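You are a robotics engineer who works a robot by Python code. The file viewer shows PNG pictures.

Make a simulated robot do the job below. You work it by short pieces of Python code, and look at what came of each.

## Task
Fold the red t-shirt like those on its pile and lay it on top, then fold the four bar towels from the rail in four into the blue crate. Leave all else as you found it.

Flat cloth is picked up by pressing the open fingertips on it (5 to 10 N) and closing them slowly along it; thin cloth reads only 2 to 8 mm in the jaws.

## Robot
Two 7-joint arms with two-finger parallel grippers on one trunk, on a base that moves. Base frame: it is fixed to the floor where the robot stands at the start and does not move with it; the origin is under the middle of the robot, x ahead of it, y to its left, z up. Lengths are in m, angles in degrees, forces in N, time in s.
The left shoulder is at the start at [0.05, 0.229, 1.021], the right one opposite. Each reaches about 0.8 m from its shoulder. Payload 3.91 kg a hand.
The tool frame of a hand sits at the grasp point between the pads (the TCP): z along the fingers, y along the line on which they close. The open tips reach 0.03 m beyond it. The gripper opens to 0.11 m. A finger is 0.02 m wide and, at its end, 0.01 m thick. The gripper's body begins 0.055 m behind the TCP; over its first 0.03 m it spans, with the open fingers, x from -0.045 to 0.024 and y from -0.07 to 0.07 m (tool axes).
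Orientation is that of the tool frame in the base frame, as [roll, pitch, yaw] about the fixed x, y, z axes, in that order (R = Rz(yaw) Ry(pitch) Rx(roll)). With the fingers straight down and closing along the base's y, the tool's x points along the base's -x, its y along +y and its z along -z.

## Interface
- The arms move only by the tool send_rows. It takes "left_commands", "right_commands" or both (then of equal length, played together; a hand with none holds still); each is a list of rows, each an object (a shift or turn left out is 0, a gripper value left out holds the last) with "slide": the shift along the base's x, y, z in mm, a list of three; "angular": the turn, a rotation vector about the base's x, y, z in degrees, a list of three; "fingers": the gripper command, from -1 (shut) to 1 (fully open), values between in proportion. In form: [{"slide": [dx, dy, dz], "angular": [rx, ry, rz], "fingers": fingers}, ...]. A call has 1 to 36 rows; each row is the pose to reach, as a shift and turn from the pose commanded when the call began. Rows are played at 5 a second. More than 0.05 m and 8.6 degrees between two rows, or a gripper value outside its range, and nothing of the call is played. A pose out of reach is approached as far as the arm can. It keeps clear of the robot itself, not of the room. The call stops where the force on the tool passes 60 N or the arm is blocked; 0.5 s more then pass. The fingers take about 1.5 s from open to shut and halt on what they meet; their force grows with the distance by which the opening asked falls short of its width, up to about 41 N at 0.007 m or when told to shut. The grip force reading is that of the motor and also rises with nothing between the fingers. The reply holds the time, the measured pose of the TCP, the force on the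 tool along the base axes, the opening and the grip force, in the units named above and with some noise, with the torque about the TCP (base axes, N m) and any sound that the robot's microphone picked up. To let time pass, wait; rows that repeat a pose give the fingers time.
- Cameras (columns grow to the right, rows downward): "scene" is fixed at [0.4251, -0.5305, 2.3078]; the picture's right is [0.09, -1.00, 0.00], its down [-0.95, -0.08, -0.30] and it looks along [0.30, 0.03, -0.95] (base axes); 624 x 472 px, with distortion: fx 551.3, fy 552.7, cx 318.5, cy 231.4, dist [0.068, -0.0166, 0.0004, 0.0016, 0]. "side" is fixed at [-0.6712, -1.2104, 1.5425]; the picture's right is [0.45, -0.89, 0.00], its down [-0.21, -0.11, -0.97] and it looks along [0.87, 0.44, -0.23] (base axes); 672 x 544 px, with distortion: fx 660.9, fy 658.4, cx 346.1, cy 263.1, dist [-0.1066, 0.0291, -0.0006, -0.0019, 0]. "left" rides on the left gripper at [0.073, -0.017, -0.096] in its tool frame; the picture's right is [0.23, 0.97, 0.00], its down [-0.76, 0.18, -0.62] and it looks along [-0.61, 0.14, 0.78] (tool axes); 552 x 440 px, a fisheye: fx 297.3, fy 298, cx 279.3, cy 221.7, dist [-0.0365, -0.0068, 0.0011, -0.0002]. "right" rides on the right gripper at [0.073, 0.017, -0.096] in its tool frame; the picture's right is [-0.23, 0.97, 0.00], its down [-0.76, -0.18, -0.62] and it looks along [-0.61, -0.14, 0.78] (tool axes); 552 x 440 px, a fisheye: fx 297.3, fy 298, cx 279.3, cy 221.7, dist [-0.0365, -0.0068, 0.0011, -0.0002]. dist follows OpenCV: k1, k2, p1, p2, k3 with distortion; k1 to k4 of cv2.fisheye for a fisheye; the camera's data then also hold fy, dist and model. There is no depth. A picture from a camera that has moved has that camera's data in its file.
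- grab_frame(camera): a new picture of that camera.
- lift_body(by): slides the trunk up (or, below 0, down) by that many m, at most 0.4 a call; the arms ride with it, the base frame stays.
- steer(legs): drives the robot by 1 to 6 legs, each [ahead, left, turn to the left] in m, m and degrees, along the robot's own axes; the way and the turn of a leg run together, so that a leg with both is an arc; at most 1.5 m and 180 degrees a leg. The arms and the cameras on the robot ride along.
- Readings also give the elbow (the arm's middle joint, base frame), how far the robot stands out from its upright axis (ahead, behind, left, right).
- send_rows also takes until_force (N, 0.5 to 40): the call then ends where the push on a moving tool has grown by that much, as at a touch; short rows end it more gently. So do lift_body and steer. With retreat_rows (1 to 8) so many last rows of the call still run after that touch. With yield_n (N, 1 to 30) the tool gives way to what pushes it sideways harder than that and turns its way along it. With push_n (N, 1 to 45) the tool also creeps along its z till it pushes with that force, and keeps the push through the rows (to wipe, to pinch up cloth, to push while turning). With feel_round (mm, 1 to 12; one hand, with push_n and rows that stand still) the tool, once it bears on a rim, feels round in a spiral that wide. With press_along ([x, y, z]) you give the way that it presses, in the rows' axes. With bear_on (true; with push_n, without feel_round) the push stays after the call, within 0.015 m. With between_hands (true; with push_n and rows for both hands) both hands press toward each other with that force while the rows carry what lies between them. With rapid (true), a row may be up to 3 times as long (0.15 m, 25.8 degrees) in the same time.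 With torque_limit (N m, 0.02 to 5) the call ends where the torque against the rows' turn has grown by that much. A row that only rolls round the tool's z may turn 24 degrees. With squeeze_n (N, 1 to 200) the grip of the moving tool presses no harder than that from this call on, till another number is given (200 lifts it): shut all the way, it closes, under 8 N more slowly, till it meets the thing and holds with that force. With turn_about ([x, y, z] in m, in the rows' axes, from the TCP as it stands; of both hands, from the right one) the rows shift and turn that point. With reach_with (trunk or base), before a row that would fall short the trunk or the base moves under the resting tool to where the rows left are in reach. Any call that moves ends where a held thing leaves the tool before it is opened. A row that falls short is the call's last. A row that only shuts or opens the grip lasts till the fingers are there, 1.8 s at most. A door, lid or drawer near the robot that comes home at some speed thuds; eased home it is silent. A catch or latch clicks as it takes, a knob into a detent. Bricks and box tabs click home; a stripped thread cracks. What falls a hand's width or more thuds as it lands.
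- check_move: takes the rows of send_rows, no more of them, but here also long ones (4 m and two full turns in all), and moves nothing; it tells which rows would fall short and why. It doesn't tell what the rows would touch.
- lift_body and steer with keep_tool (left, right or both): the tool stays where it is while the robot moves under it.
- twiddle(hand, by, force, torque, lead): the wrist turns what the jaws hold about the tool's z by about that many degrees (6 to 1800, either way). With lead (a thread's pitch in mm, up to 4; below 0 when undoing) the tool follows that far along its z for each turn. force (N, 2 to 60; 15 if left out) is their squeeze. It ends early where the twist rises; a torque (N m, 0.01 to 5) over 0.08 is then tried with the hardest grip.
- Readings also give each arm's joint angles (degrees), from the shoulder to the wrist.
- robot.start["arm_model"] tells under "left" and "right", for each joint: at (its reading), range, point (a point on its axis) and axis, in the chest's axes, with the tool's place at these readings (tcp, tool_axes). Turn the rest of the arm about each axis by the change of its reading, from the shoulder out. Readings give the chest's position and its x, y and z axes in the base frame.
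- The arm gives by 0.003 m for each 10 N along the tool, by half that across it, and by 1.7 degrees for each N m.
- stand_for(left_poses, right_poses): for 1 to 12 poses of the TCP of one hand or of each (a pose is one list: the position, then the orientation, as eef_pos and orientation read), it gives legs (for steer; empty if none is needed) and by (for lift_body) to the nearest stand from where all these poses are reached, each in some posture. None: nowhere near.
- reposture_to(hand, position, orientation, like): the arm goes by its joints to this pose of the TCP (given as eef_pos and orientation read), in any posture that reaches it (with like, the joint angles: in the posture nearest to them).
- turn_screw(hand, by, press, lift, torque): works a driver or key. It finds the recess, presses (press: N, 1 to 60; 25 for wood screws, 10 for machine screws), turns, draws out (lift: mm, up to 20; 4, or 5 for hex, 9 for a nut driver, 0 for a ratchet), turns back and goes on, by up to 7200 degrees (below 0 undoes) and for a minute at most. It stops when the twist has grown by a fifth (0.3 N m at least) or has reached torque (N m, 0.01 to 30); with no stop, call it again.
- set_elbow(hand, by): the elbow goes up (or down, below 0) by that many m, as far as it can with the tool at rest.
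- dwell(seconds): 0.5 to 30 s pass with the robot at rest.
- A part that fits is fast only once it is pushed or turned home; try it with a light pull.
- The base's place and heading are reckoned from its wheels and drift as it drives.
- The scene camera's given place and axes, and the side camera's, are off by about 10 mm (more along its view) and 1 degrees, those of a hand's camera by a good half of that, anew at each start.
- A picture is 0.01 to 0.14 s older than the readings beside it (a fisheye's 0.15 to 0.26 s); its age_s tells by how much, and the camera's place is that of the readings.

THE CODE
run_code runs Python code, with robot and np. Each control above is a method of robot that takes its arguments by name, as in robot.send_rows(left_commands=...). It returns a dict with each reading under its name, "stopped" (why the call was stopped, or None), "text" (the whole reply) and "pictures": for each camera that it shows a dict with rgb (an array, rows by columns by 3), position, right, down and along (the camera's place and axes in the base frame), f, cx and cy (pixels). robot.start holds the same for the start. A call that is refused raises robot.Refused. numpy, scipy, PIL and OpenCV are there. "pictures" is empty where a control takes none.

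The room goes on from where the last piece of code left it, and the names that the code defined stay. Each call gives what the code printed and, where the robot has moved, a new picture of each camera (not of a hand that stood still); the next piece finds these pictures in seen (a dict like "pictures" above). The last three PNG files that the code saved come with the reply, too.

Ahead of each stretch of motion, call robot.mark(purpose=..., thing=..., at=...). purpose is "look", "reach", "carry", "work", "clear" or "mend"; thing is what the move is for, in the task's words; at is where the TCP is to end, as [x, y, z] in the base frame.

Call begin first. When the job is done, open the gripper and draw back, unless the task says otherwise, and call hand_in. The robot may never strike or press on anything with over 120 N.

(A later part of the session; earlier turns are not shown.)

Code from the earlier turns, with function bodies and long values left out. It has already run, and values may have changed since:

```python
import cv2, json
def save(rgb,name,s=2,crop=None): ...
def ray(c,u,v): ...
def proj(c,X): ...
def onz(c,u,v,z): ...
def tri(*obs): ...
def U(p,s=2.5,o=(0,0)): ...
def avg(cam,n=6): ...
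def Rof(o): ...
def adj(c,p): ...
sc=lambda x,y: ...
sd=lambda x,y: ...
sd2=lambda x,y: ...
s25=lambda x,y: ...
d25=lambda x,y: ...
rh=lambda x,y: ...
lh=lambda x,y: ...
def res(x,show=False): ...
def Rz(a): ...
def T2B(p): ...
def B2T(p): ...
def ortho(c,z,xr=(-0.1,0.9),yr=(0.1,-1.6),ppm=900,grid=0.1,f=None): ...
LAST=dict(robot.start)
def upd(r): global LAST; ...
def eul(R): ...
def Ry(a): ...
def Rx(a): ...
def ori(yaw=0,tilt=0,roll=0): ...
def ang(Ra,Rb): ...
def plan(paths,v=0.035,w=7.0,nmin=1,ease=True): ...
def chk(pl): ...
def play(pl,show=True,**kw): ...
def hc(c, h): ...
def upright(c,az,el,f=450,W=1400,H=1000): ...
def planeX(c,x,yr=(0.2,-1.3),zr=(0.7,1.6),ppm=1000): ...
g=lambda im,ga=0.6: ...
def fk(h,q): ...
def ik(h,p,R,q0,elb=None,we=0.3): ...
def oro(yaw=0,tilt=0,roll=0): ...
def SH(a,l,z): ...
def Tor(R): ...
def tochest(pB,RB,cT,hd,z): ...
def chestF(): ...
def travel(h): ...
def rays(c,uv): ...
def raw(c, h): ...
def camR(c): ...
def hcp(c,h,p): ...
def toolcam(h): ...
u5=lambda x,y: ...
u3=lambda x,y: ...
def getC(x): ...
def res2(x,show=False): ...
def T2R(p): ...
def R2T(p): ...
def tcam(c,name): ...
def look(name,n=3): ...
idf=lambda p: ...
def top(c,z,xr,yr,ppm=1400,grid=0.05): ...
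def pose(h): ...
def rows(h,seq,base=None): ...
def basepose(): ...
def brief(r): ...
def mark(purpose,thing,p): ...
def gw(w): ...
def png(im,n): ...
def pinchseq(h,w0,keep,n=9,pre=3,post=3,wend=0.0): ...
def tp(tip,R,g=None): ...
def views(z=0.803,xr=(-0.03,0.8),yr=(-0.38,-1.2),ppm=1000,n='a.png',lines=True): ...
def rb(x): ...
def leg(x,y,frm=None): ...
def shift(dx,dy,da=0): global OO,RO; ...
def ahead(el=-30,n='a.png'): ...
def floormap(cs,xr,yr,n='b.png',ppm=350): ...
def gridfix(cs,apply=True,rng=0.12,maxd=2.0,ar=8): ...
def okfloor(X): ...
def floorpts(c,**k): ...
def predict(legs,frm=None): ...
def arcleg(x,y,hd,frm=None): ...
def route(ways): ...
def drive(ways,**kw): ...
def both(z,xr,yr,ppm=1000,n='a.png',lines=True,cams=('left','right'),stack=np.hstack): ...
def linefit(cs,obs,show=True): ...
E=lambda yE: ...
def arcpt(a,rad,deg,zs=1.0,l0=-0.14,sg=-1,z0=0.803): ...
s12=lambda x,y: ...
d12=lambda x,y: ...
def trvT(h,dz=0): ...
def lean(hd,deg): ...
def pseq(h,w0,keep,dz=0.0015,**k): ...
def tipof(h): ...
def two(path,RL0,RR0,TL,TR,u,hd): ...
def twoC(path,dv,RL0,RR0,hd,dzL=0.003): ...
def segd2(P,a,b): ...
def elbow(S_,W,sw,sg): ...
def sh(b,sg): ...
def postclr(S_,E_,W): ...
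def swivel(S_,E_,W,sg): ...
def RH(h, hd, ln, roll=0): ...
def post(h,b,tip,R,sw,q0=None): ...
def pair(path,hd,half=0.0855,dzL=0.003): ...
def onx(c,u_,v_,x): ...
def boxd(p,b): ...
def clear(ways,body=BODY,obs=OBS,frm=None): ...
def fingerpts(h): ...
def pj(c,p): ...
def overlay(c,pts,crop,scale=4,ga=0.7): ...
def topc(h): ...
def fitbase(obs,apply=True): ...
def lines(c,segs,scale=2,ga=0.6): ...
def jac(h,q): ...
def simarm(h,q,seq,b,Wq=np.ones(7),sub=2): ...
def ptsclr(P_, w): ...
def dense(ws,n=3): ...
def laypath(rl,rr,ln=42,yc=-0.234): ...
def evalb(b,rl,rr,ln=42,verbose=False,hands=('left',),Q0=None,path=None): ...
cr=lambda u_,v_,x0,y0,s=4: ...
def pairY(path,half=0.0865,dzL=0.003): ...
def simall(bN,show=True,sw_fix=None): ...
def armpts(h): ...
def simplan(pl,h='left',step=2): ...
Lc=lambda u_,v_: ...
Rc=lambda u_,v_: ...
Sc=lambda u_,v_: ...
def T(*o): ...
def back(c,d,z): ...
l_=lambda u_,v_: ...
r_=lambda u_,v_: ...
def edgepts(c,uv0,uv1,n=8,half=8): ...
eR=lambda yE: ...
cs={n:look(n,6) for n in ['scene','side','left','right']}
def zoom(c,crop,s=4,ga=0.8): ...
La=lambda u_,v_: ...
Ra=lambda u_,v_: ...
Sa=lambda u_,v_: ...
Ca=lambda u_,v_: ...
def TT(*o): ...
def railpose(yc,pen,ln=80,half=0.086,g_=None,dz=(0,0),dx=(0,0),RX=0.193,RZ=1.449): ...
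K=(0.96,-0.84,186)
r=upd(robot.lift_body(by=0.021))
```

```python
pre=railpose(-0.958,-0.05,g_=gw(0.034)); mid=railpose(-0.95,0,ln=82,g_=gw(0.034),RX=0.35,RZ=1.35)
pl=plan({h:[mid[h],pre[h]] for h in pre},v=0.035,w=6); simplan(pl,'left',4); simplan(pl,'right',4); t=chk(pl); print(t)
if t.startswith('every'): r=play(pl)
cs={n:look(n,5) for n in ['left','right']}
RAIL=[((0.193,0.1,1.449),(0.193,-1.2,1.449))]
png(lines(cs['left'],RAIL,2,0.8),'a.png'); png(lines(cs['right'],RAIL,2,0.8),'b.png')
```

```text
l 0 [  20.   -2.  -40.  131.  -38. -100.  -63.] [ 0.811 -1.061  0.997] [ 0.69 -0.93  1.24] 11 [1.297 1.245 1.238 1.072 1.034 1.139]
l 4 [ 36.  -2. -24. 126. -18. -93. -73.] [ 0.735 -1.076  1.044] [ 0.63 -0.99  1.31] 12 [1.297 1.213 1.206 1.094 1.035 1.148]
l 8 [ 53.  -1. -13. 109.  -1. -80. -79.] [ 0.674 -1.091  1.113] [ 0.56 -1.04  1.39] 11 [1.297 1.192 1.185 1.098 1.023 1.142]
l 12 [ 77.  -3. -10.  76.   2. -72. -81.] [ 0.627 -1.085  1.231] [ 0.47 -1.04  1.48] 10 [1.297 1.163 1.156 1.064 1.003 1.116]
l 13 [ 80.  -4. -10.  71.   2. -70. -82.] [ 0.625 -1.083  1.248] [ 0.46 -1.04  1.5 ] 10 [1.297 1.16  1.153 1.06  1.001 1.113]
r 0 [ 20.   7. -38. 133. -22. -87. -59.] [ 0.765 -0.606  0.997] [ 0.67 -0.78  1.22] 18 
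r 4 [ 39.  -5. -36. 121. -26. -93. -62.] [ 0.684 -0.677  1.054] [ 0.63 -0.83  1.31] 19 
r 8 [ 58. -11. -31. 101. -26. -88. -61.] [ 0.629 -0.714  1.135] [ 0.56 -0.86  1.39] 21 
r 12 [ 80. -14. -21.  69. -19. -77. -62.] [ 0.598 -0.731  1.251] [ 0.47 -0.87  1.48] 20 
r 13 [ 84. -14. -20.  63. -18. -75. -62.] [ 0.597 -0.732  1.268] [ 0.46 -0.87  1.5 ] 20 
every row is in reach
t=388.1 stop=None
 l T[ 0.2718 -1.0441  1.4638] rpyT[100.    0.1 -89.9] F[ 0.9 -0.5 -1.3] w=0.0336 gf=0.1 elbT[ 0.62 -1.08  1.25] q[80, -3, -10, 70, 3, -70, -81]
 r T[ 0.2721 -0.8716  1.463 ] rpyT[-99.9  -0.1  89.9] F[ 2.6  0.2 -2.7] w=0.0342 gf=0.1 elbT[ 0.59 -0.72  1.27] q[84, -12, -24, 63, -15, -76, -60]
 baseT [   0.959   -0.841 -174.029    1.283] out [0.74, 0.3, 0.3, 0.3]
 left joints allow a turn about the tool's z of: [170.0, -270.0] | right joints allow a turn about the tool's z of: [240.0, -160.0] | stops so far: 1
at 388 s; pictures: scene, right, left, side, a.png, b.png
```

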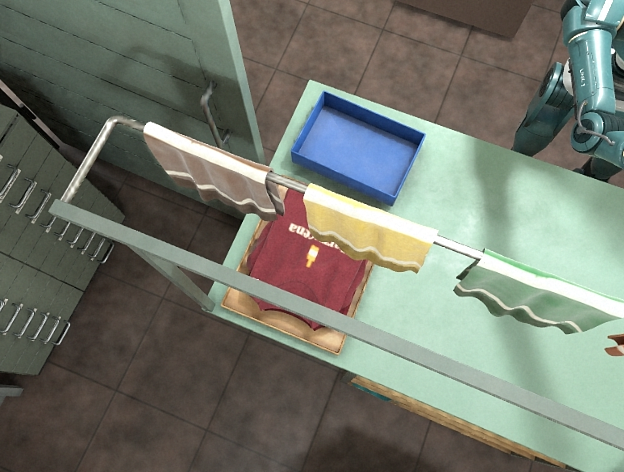

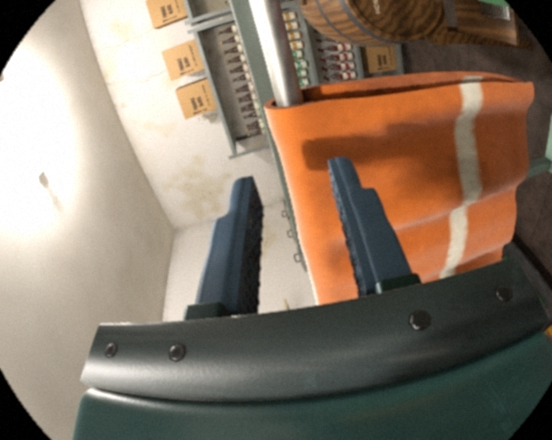

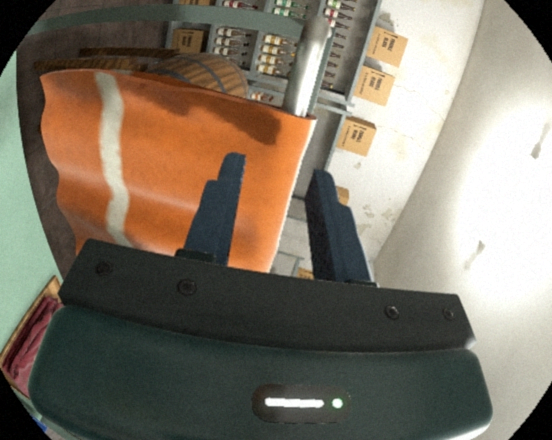

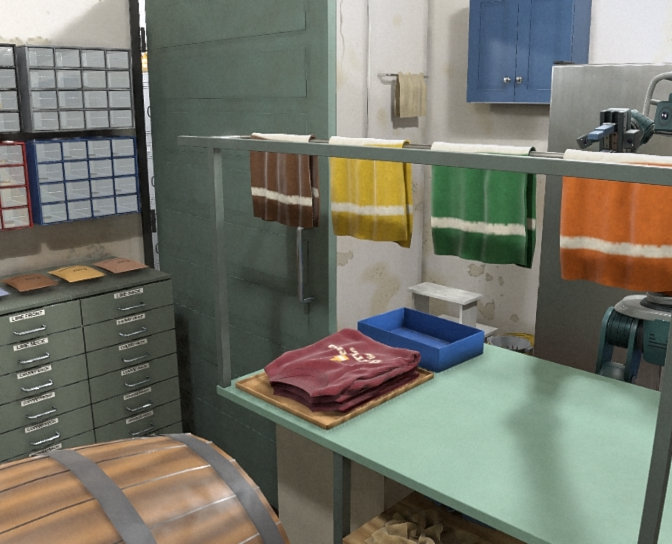

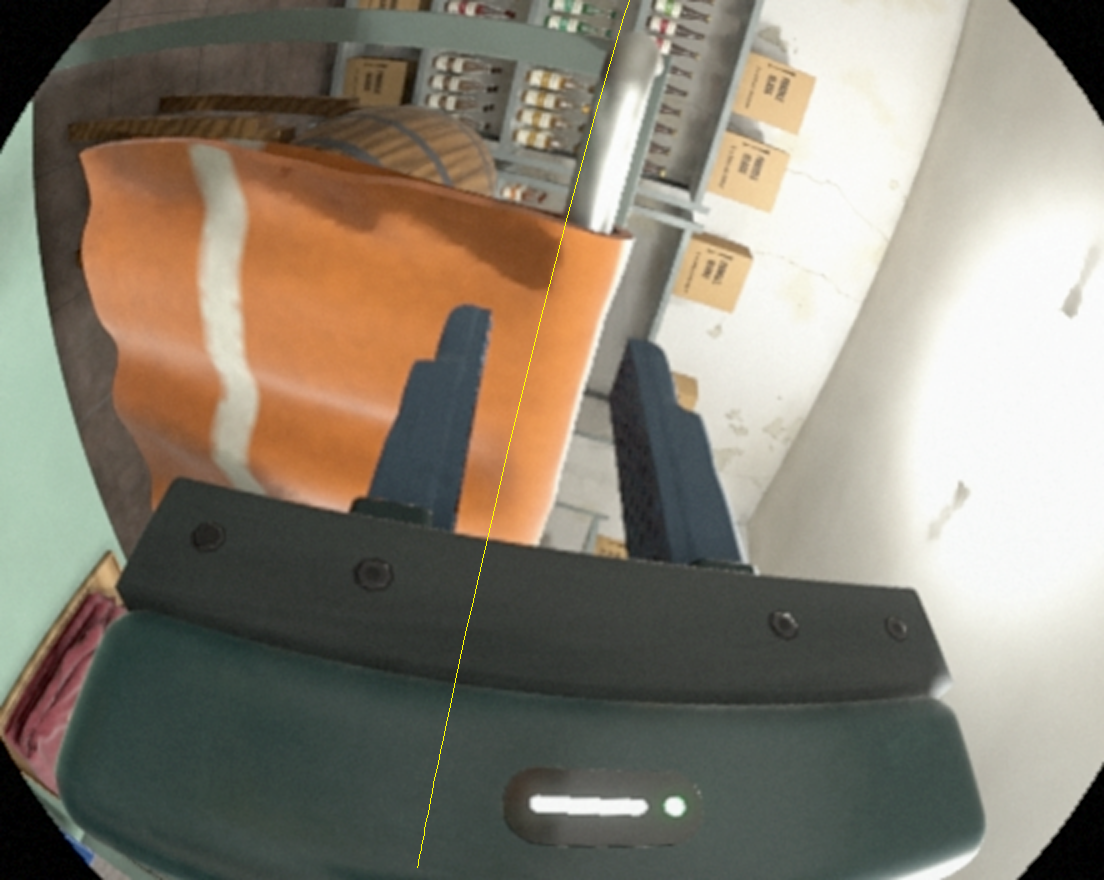

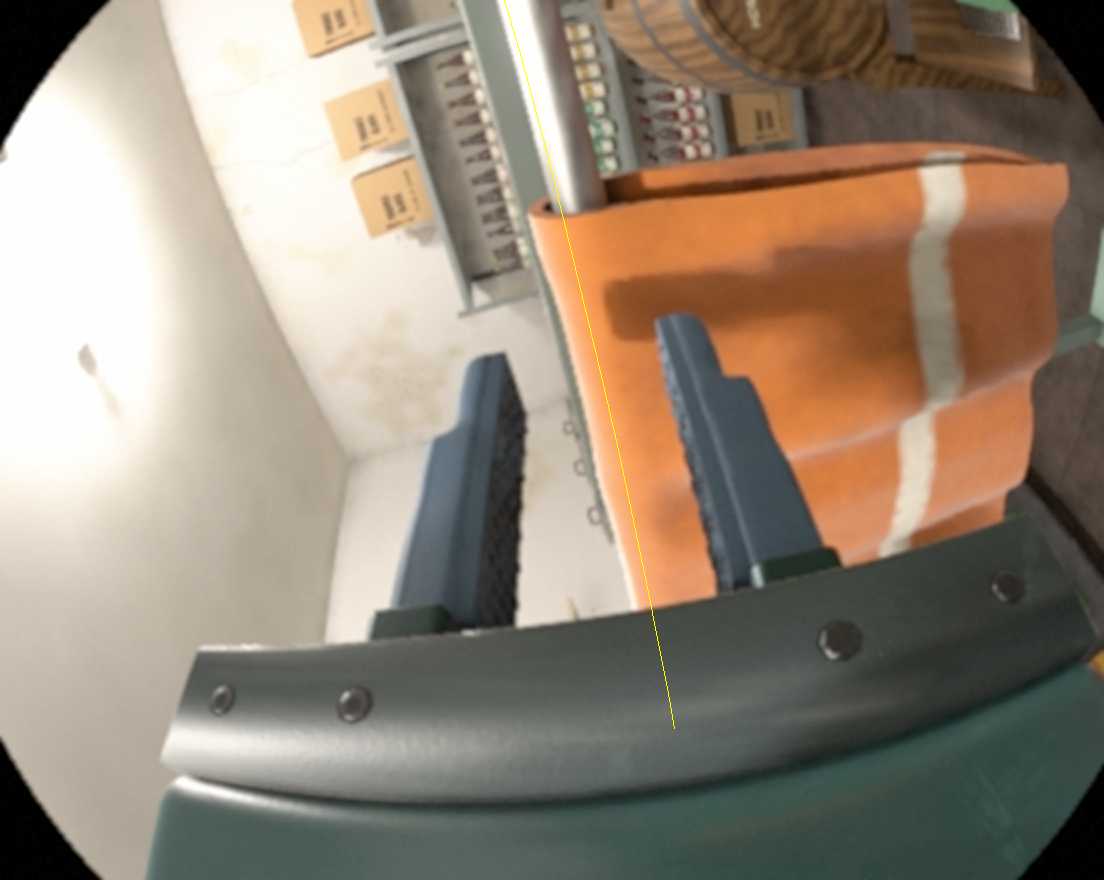

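```python
def tipbox(h):
    p,R=pose(h); w=LAST[h+'_gripper_width']; S=[]
    for sy in (-1,1):
        c4=[p+R@np.array([sx*0.01,sy*(w/2+d),0.03]) for sx,d in ((-1,0),(1,0),(1,0.01),(-1,0.01))]
        S+=[(c4[i],c4[(i+1)%4]) for i in range(4)]+[(c4[1],c4[1]-0.05*R[:,2])]
    return S
a=lines(cs['left'],tipbox('left'),4,0.6)[0:1100,700:1600]; b_=lines(cs['right'],tipbox('right'),4,0.6)[0:1100,700:1600]
png(np.hstack([a,b_]),'a.png')
sd=look('side',5); png(overlay(sd,fingerpts('right'),(552,90,672,190),8),'b.png')
```

```text
at 388 s; pictures: a.png, b.png
```

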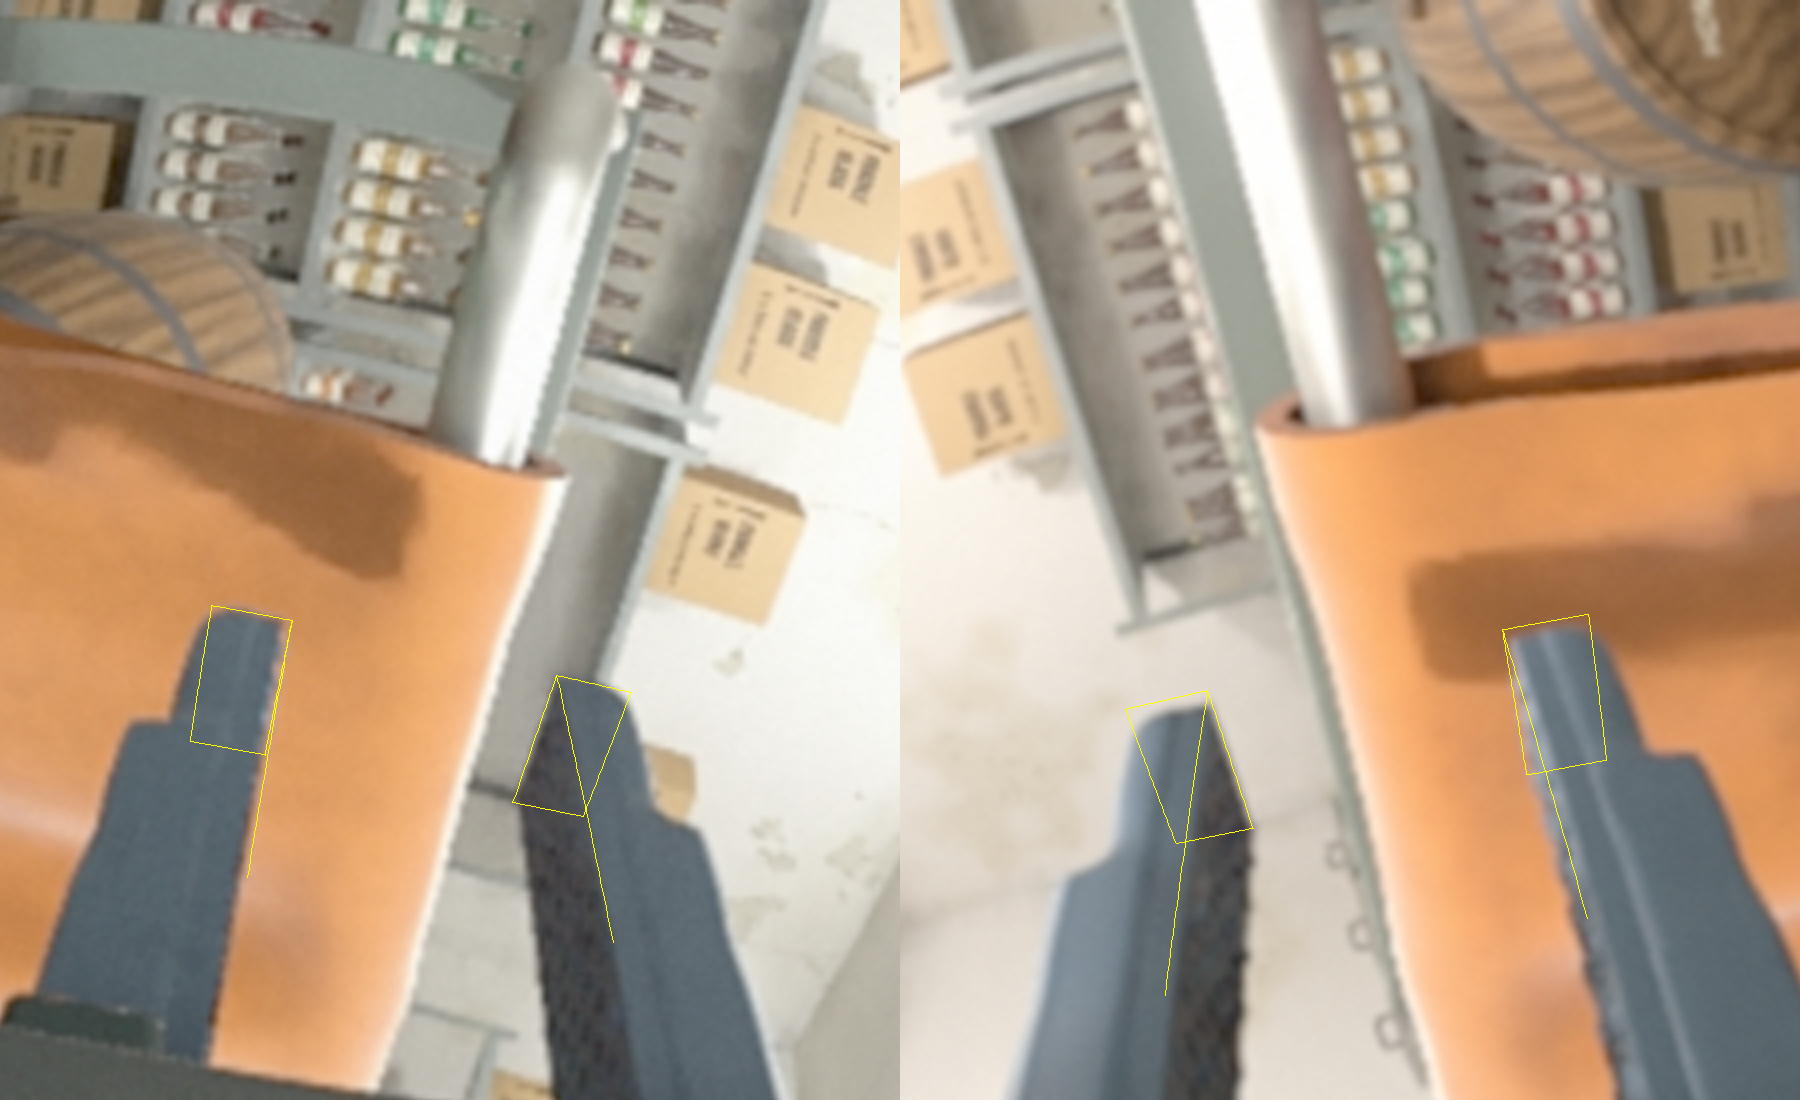

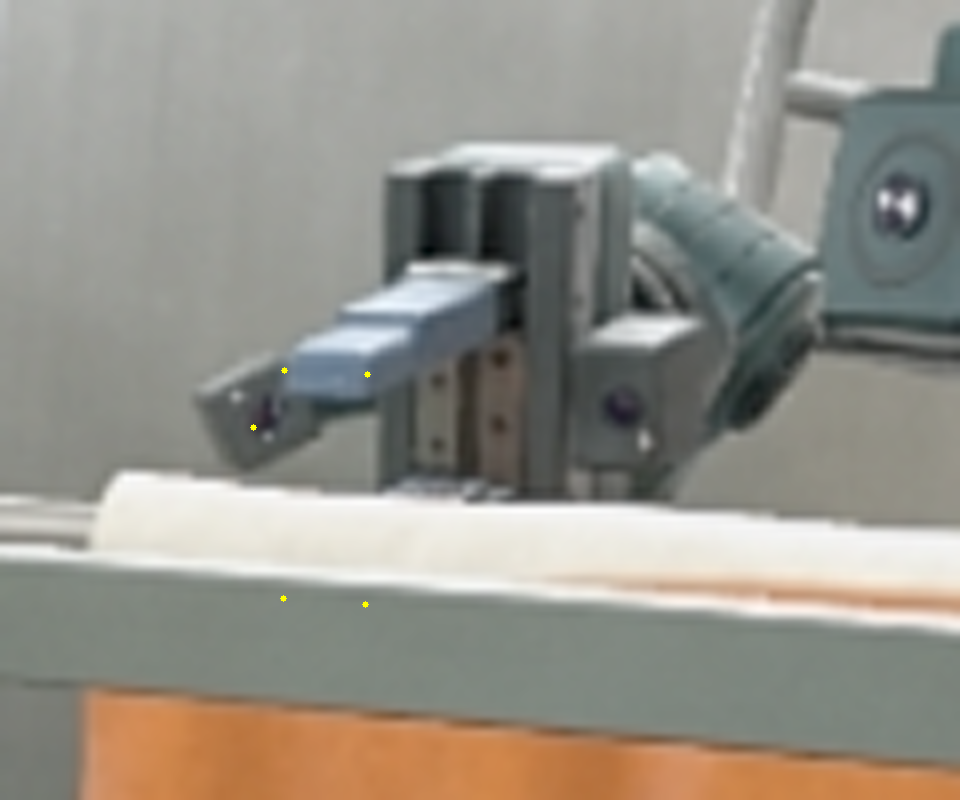

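```python
def railfit(c,lo,up,RX=0.193):
    """angles of the two silhouette edges in the x-z plane, seen from the camera"""
    an=[]
    for pts in (lo,up):
        a_=[]
        for uv in pts:
            o,d=ray(c,*uv); a_.append(np.arctan2(d[2],-d[0]))
        an.append(np.mean(a_)); print('  ',np.degrees(a_).round(2))
    o=c['position']; m=np.mean(an); D=(o[0]-RX)/np.cos(m)
    return dict(z=o[2]+D*np.sin(m),dia=2*D*np.sin((an[1]-an[0])/2),half=(an[1]-an[0])/2,mid=m,o=o)
z4=lambda u_,v_:((u_+700)/4-.5,v_/4-.5)
def refine(c,pts,half=2.5):
    from scipy.ndimage import map_coordinates,gaussian_filter
    im=gaussian_filter(c['rgb'].astype(float),(0.5,0.5,0)); return pts
fL=railfit(cs['left'],[z4(*p) for p in [(432,430),(468,280),(498,170)]],[z4(*p) for p in [(527,460),(568,300),(607,150)]]); print(fL)
fR=railfit(cs['right'],[z4(p[0]-900,p[1]) for p in [(1412,400),(1365,215),(1318,10)]],[z4(p[0]-900,p[1]) for p in [(1300,400),(1250,215),(1195,10)]]); print(fR)
print('towel top L',onx(cs['left'],*z4(567,478),0.197),'R',onx(cs['right'],*z4(1257-900,420),0.197))
V1={h:cs[h] for h in cs}
sc=look('scene',8); png(zoom(sc,(425,225,495,275),14,1.0),'a.png')
from scipy.ndimage import map_coordinates
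for y_ in (-0.2,-0.215,-0.5,-0.52):
    xs=np.arange(0.175,0.2121,0.001); uv=np.array([pj(sc,(x_,y_,1.449)) for x_ in xs])
    print(y_,[int(v) for v in map_coordinates(sc['rgb'][:,:,0].astype(float),[uv[:,1],uv[:,0]],order=1)])
```

```text
[-4.69 -4.91 -4.95]
   [ 0.21 -0.13 -0.41]
{'z': np.float64(1.455430285542504), 'dia': np.float64(0.014965277265143804), 'half': np.float64(0.041369618997563036), 'mid': np.float64(-0.04327803223465205), 'o': array([ 0.3738, -1.1193,  1.4633])}
   [-11.15 -10.97 -11.23]
   [-5.82 -5.78 -5.88]
{'z': np.float64(1.4436007955161103), 'dia': np.float64(0.015739542566755645), 'half': np.float64(0.04615485615600123), 'mid': np.float64(-0.14785619088296212), 'o': array([ 0.3617, -0.8   ,  1.4687])}
towel top L [ 0.197  -1.0668  1.4705] R [ 0.197  -0.8437  1.4585]
-0.2 [166, 174, 181, 191, 207, 220, 232, 241, 249, 242, 225, 170, 107, 106, 121, 155, 192, 214, 228, 215, 205, 206, 211, 215, 211, 191, 173, 166, 165, 165, 166, 170, 167, 160, 158, 160, 161, 162]
-0.215 [149, 142, 138, 143, 147, 145, 142, 152, 165, 162, 148, 121, 108, 129, 161, 189, 216, 222, 216, 195, 175, 187, 205, 215, 219, 193, 163, 143, 135, 144, 147, 137, 126, 122, 121, 121, 118, 106]
-0.5 [211, 211, 213, 214, 214, 215, 218, 226, 208, 155, 121, 120, 177, 224, 244, 254, 254, 253, 253, 253, 253, 253, 253, 247, 224, 184, 188, 219, 219, 215, 213, 212, 211, 211, 211, 210, 209, 209]
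-0.52 [211, 215, 217, 218, 217, 217, 221, 223, 224, 174, 98, 131, 178, 220, 248, 252, 253, 253, 253, 253, 253, 253, 253, 244, 214, 196, 204, 208, 208, 208, 208, 208, 208, 210, 211, 211, 209, 207]
at 388 s; pictures: a.png
```

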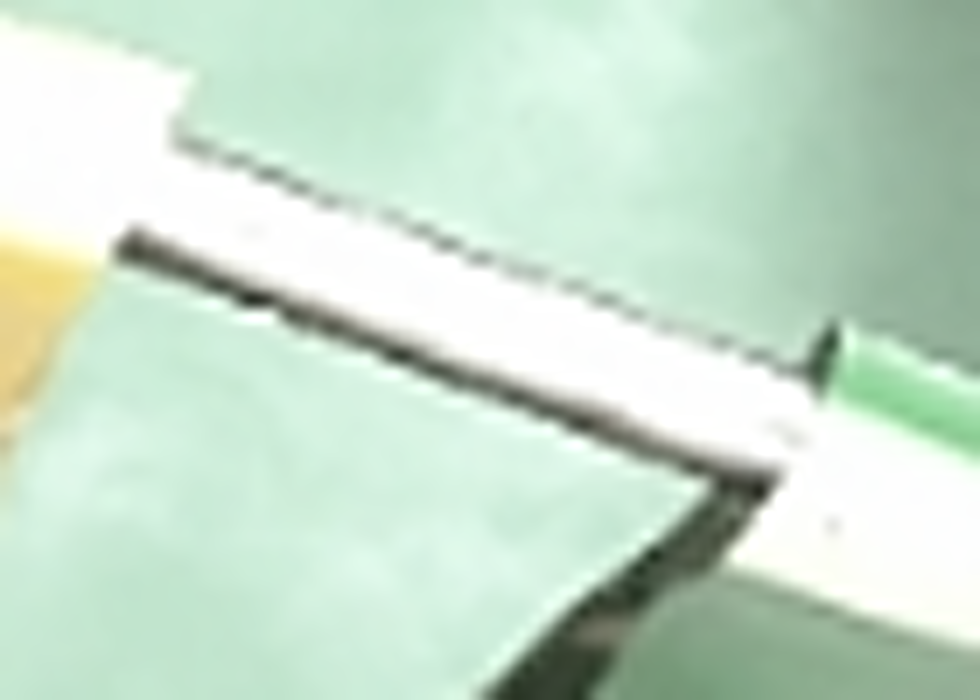

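```python
pre=railpose(-0.956,-0.024,half=0.083,g_=gw(0.04),dz=(0.007,-0.0045),dx=(-0.005,-0.001))
pl=plan({h:[pre[h]] for h in pre},v=0.012); r=play(pl)
cs={n:look(n,5) for n in ['left','right']}
a=lines(cs['left'],tipbox('left'),4,0.6)[0:1100,700:1600]; b_=lines(cs['right'],tipbox('right'),4,0.6)[0:1100,700:1600]
png(np.hstack([a,b_]),'a.png')
```

```text
t=389.1 stop=None
 l T[ 0.2413 -1.0383  1.4648] rpyT[ 99.9   0.2 -90. ] F[ 1.  -0.5 -1.6] w=0.0396 gf=0.1 elbT[ 0.62 -1.08  1.27] q[84, -4, -11, 59, 2, -63, -81]
 r T[ 0.2447 -0.8734  1.4538] rpyT[-99.9  -0.1  89.9] F[ 2.7  0.3 -2.4] w=0.0402 gf=0.1 elbT[ 0.59 -0.72  1.28] q[86, -12, -23, 55, -15, -69, -58]
 baseT [   0.959   -0.841 -174.029    1.283] out [0.77, 0.3, 0.3, 0.3]
 left joints allow a turn about the tool's z of: [130.0, -270.0] | right joints allow a turn about the tool's z of: [240.0, -150.0] | stops so far: 1
at 389 s; pictures: scene, right, left, side, a.png
```

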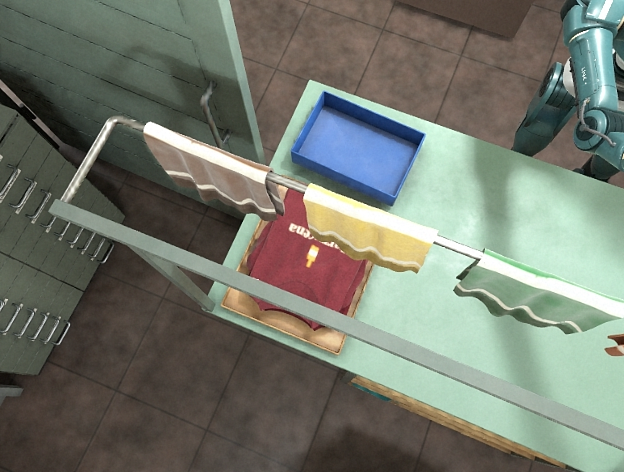

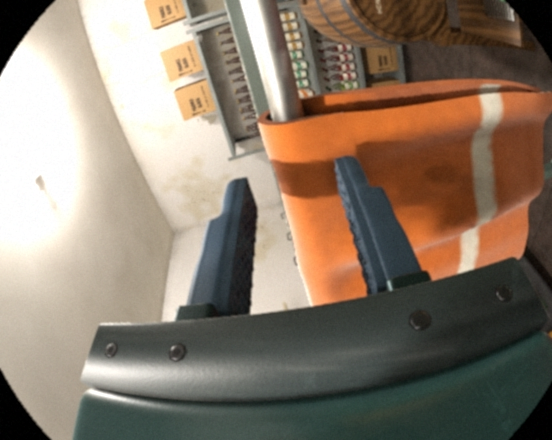

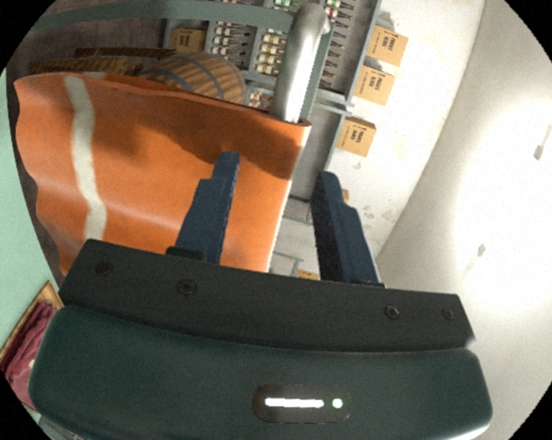

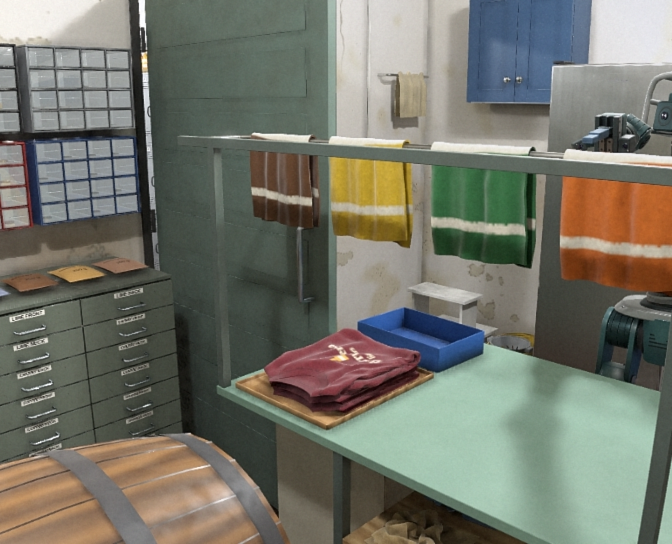

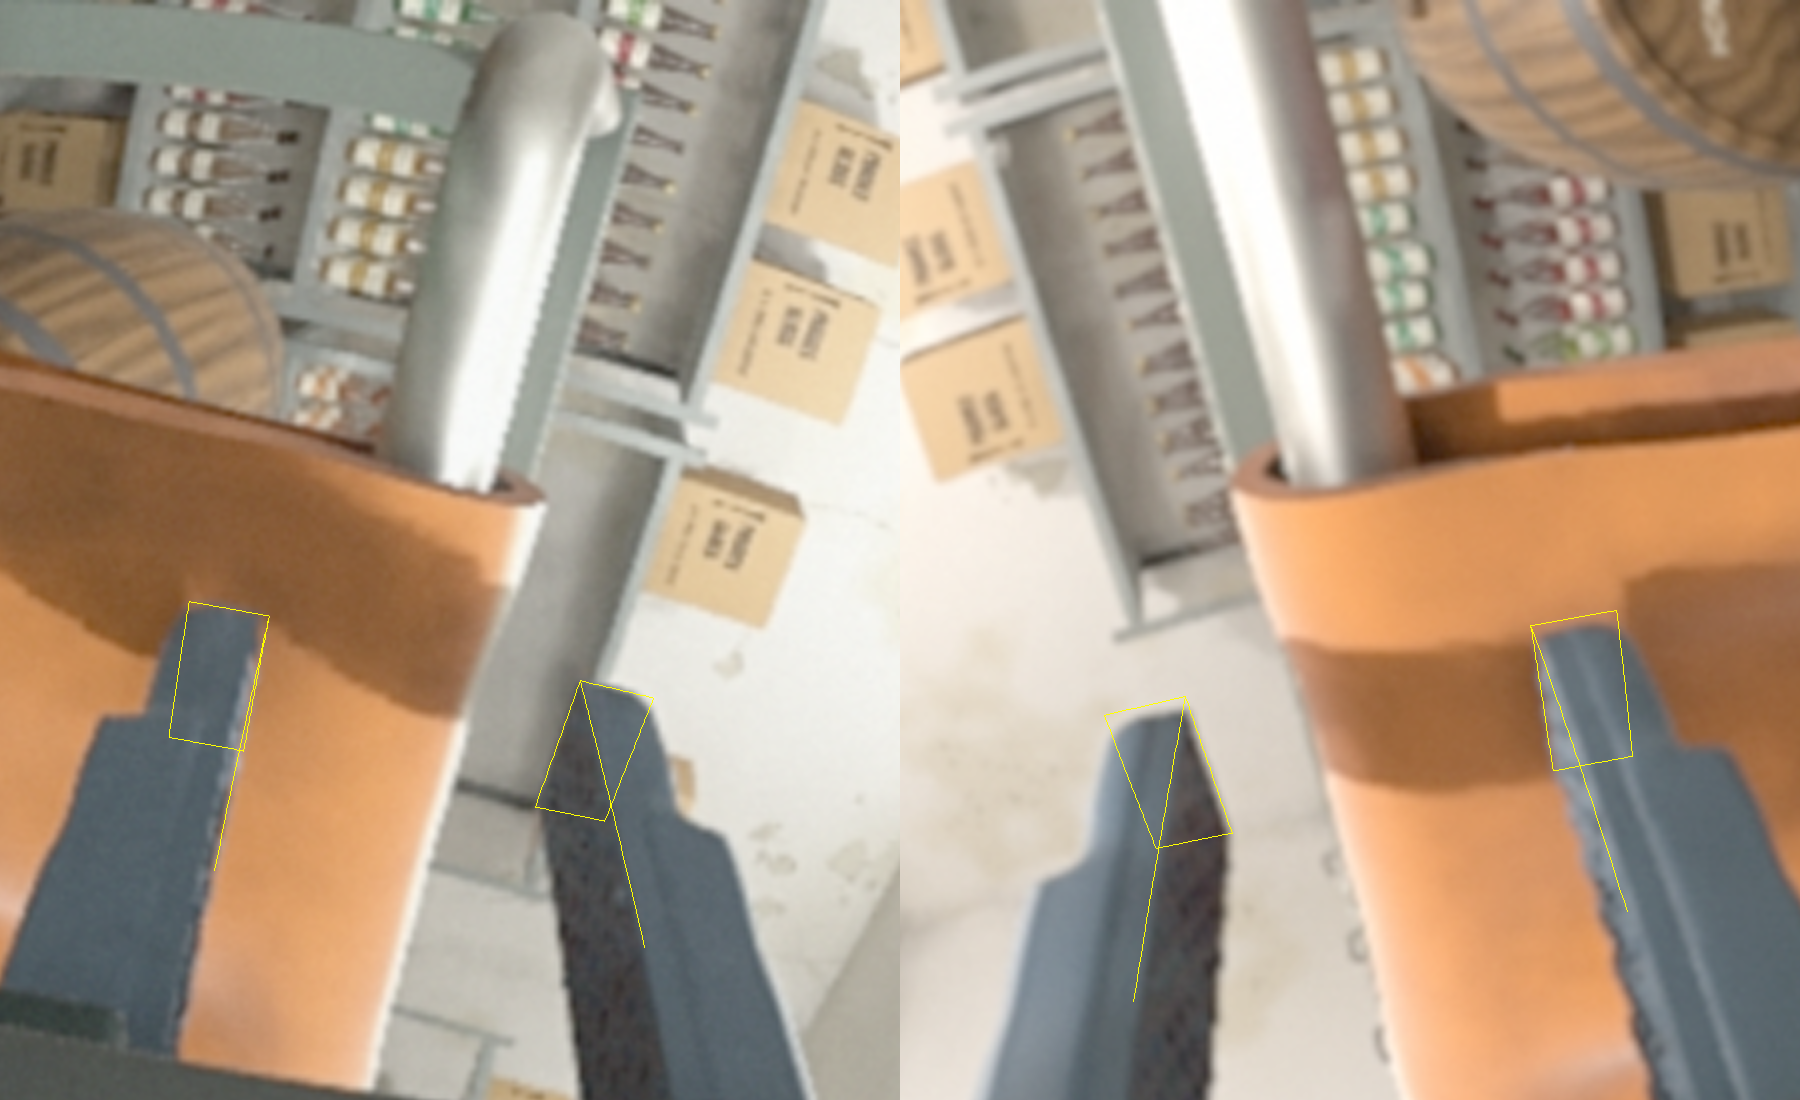

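```python
from scipy.ndimage import map_coordinates
def railprof(c,y0,y1,RX=0.19,zc=1.449,span=0.025):
    zs=np.arange(zc-span,zc+span,0.0002); ys=np.linspace(y0,y1,25)
    Pp=np.array([[RX,y_,z_] for y_ in ys for z_ in zs]); uv=np.array(proj(c,Pp)).reshape(-1,2)
    im=np.stack([map_coordinates(c['rgb'][:,:,i].astype(float),[uv[:,1],uv[:,0]],order=1) for i in range(3)],-1).reshape(len(ys),len(zs),3)
    return zs,im
ims=[]
for c,y0,y1 in [(V1['left'],-1.075,-1.105),(cs['left'],-1.075,-1.105),(V1['right'],-0.835,-0.80),(cs['right'],-0.835,-0.80)]:
    zs,im=railprof(c,y0,y1); m=im.mean(0); gr=np.linalg.norm(np.gradient(m,axis=0),axis=1)
    pk=[i for i in range(2,len(zs)-2) if gr[i]==gr[max(0,i-6):i+7].max() and gr[i]>2]
    print(c['position'].round(4),[(round(zs[i],4),round(gr[i],1)) for i in pk])
    ims.append(cv2.resize(np.uint8(im),(1000,150),interpolation=cv2.INTER_CUBIC))
im=np.vstack(ims)
for z_ in np.arange(1.425,1.474,0.005): 
    x_=int((z_-1.424)/0.05*1000); cv2.line(im,(x_,0),(x_,12),(255,0,0),1); cv2.putText(im,'%.3f'%z_,(x_-20,26),0,0.45,(255,0,0),1)
png(im,'a.png')
```

```text
[ 0.3738 -1.1193  1.4633] [(np.float64(1.4272), np.float64(11.6)), (np.float64(1.4304), np.float64(11.0)), (np.float64(1.433), np.float64(9.4)), (np.float64(1.436), np.float64(12.0)), (np.float64(1.4468), np.float64(6.4)), (np.float64(1.4488), np.float64(5.6)), (np.float64(1.4552), np.float64(15.8)), (np.float64(1.463), np.float64(32.2)), (np.float64(1.467), np.float64(12.5)), (np.float64(1.4732), np.float64(2.7))]
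[ 0.3433 -1.1135  1.4641] [(np.float64(1.4254), np.float64(3.0)), (np.float64(1.4288), np.float64(10.9)), (np.float64(1.4332), np.float64(13.4)), (np.float64(1.436), np.float64(11.5)), (np.float64(1.438), np.float64(12.2)), (np.float64(1.4406), np.float64(14.0)), (np.float64(1.4444), np.float64(9.0)), (np.float64(1.453), np.float64(16.7)), (np.float64(1.4574), np.float64(3.2)), (np.float64(1.4606), np.float64(35.5)), (np.float64(1.4662), np.float64(16.7)), (np.float64(1.4718), np.float64(3.1))]
[ 0.3617 -0.8     1.4687] [(np.float64(1.4266), np.float64(6.3)), (np.float64(1.4284), np.float64(8.2)), (np.float64(1.4312), np.float64(7.2)), (np.float64(1.4348), np.float64(15.3)), (np.float64(1.443), np.float64(19.4)), (np.float64(1.4476), np.float64(2.2)), (np.float64(1.451), np.float64(30.7)), (np.float64(1.4598), np.float64(13.9)), (np.float64(1.4638), np.float64(20.9)), (np.float64(1.4668), np.float64(2.3)), (np.float64(1.4714), np.float64(2.8))]
[ 0.3344 -0.8017  1.4597] [(np.float64(1.4266), np.float64(10.0)), (np.float64(1.4286), np.float64(8.2)), (np.float64(1.4308), np.float64(9.6)), (np.float64(1.4328), np.float64(24.6)), (np.float64(1.4412), np.float64(20.0)), (np.float64(1.4458), np.float64(4.0)), (np.float64(1.4488), np.float64(35.2)), (np.float64(1.4562), np.float64(23.1)), (np.float64(1.4644), np.float64(4.8)), (np.float64(1.4668), np.float64(3.0)), (np.float64(1.472), np.float64(26.3))]
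at 389 s; pictures: a.png
```

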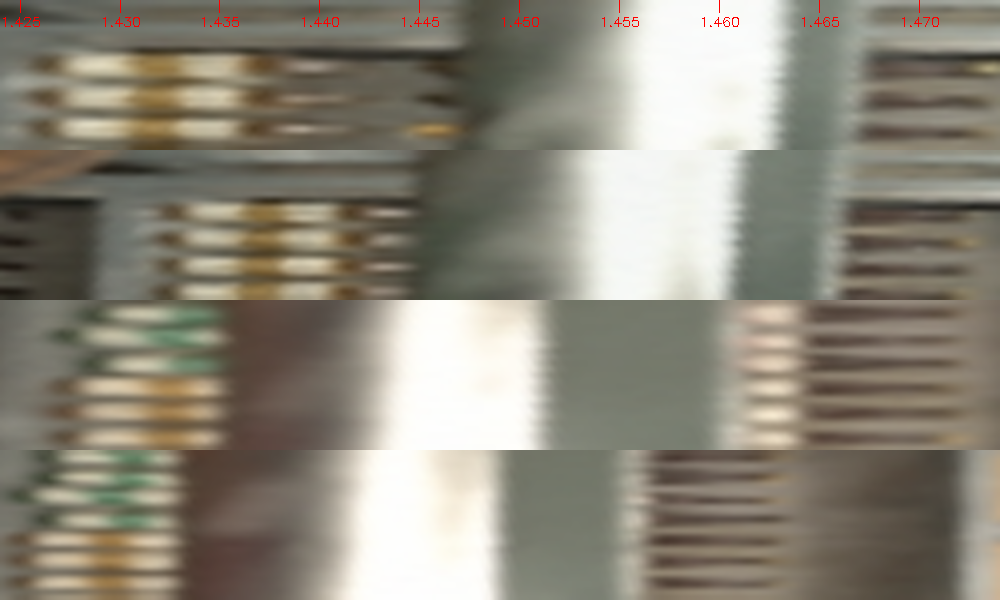

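```python
RP=dict(half=0.083,dz=(0.0055,-0.0065),dx=(-0.003,-0.003))
ins=railpose(-0.956,0.013,**RP)
pl=plan({h:[ins[h]] for h in ins},v=0.008,ease=False); r=play(pl,until_force=7)
cs={n:look(n,3) for n in ['left','right']}
png(np.hstack([zoom(cs['left'],(100,0,400,280),3,.7),zoom(cs['right'],(150,0,450,280),3,.7)]),'a.png')
```

```text
t=391.0 stop=None
 l T[ 0.2068 -1.0399  1.4579] rpyT[100.1  -0.2 -90.4] F[ 1.4 -0.4 -1.5] w=0.0396 gf=0.0 elbT[ 0.62 -1.07  1.3 ] q[90, -5, -11, 45, 4, -54, -82]
 r T[ 0.2072 -0.8726  1.4462] rpyT[-100.1    0.3   89.9] F[ 3.6  0.3 -2.4] w=0.0402 gf=0.0 elbT[ 0.6  -0.73  1.31] q[92, -14, -22, 40, -15, -59, -55]
 baseT [   0.959   -0.841 -174.029    1.283] out [0.81, 0.3, 0.3, 0.3]
 left joints allow a turn about the tool's z of: [110.0, -270.0] | right joints allow a turn about the tool's z of: [240.0, -130.0] | stops so far: 1
at 393 s; pictures: scene, right, left, side, a.png
```

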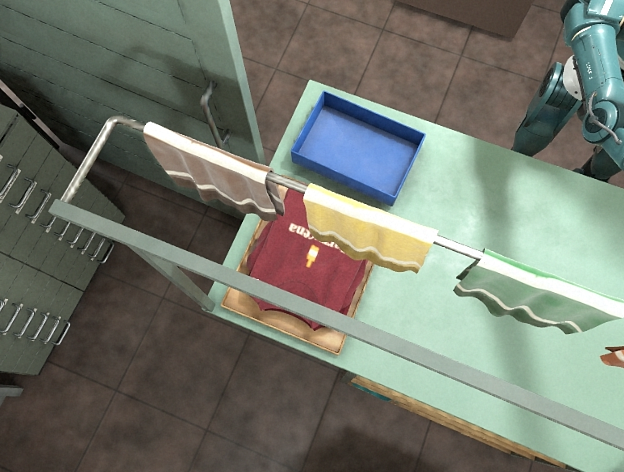

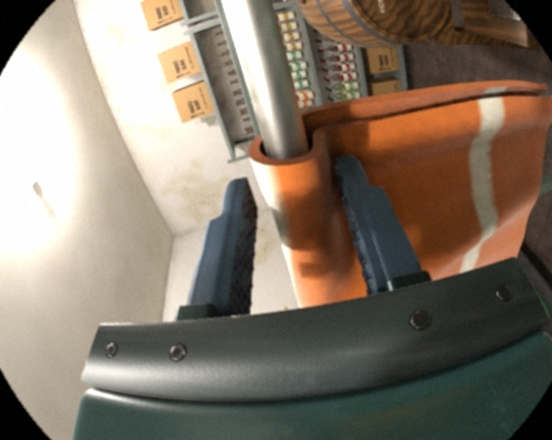

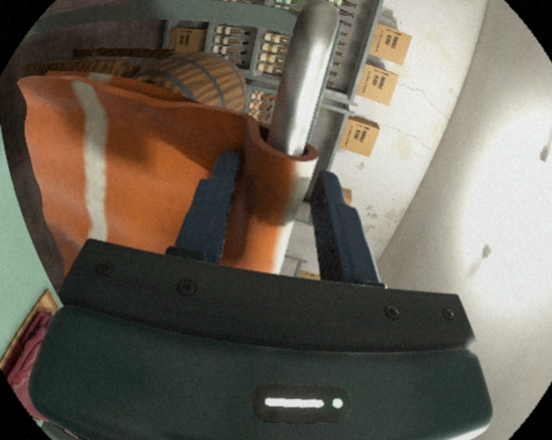

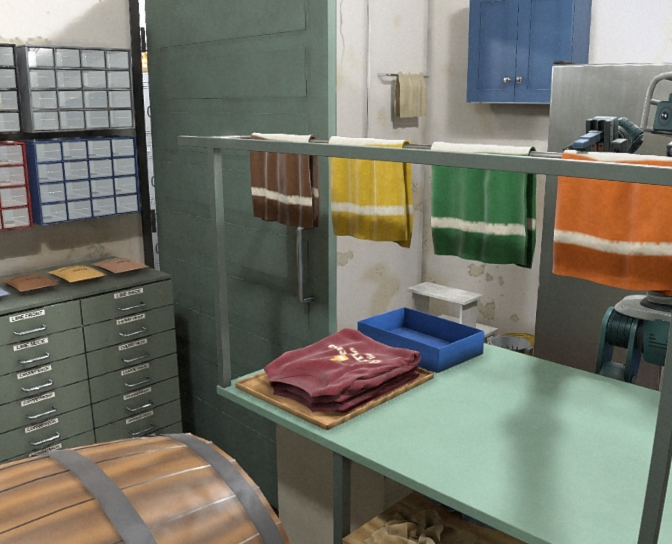

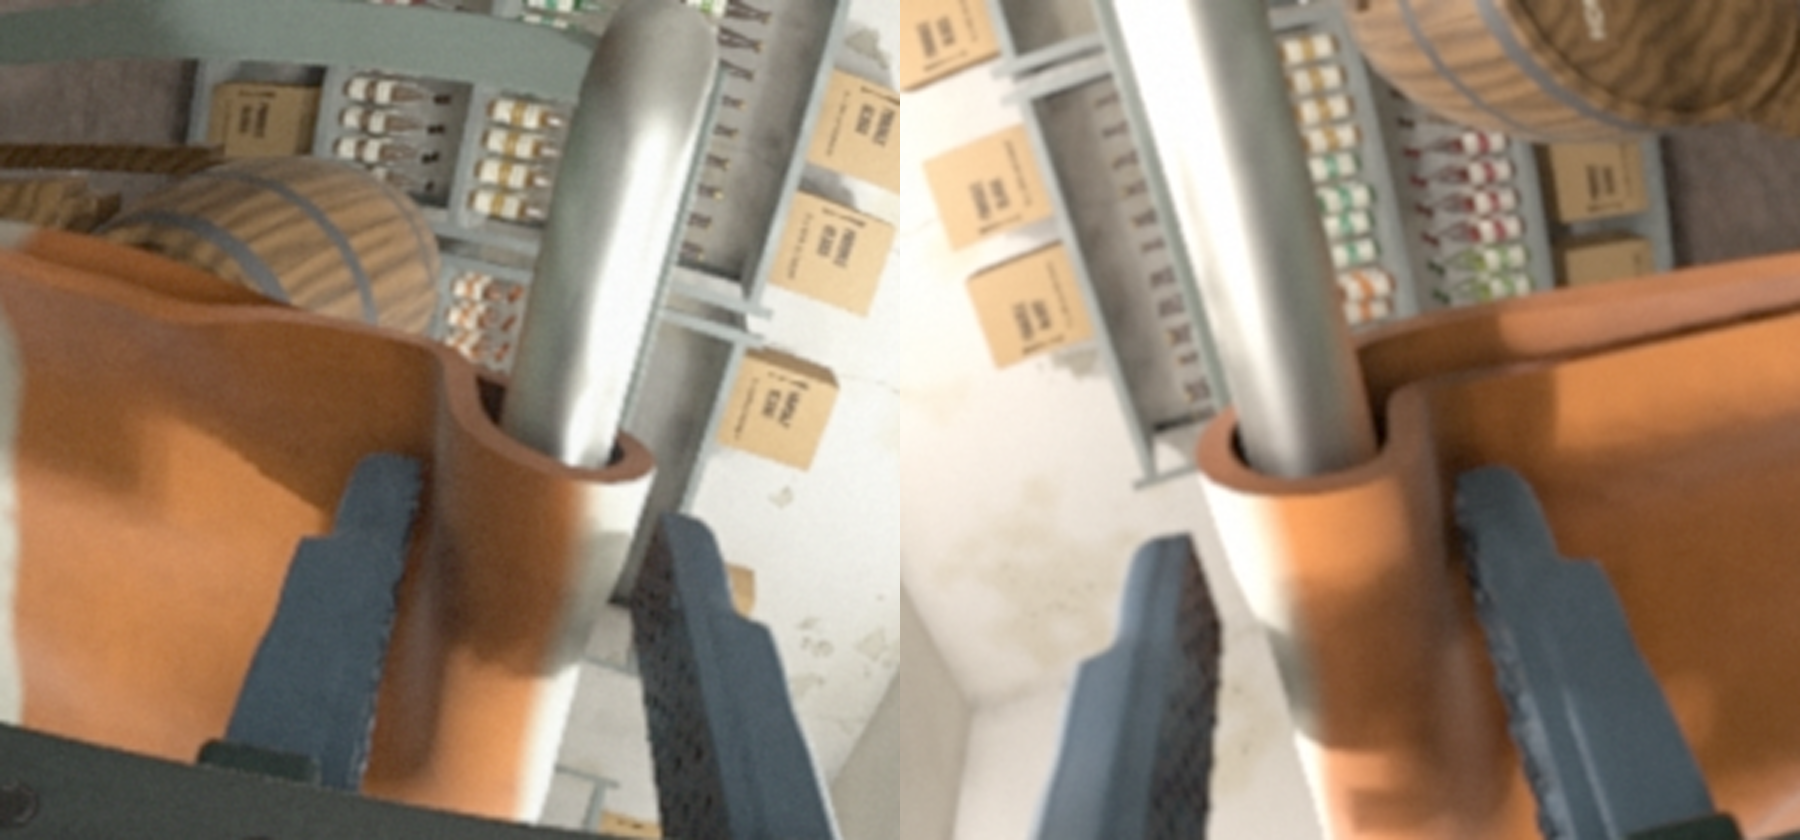

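```python
hold=lambda g_,n:{h:[(*pose(h),g_)]*n for h in ('left','right')}
r=play(hold(-1,3),squeeze_n=10)
cs={n:look(n,2) for n in ['left','right']}
png(np.hstack([zoom(cs['left'],(100,0,400,280),3,.7),zoom(cs['right'],(150,0,450,280),3,.7)]),'a.png')
```

```text
t=395.3 stop=None
 l T[ 0.207  -1.0398  1.4566] rpyT[100.1  -0.3 -90.4] F[ 3.2 -0.2 -1.5] w=0.0222 gf=8.2 elbT[ 0.62 -1.07  1.3 ] q[89, -5, -11, 45, 4, -54, -82]
 r T[ 0.2073 -0.8725  1.4445] rpyT[-100.4    0.4   90.1] F[ 5.4  0.4 -2.8] w=0.0222 gf=7.2 elbT[ 0.6  -0.73  1.31] q[91, -13, -22, 40, -15, -60, -56]
 baseT [   0.959   -0.841 -174.029    1.283] out [0.8, 0.3, 0.3, 0.3]
 left joints allow a turn about the tool's z of: [110.0, -270.0] | right joints allow a turn about the tool's z of: [240.0, -130.0] | stops so far: 1
at 395 s; pictures: scene, right, left, side, a.png
```

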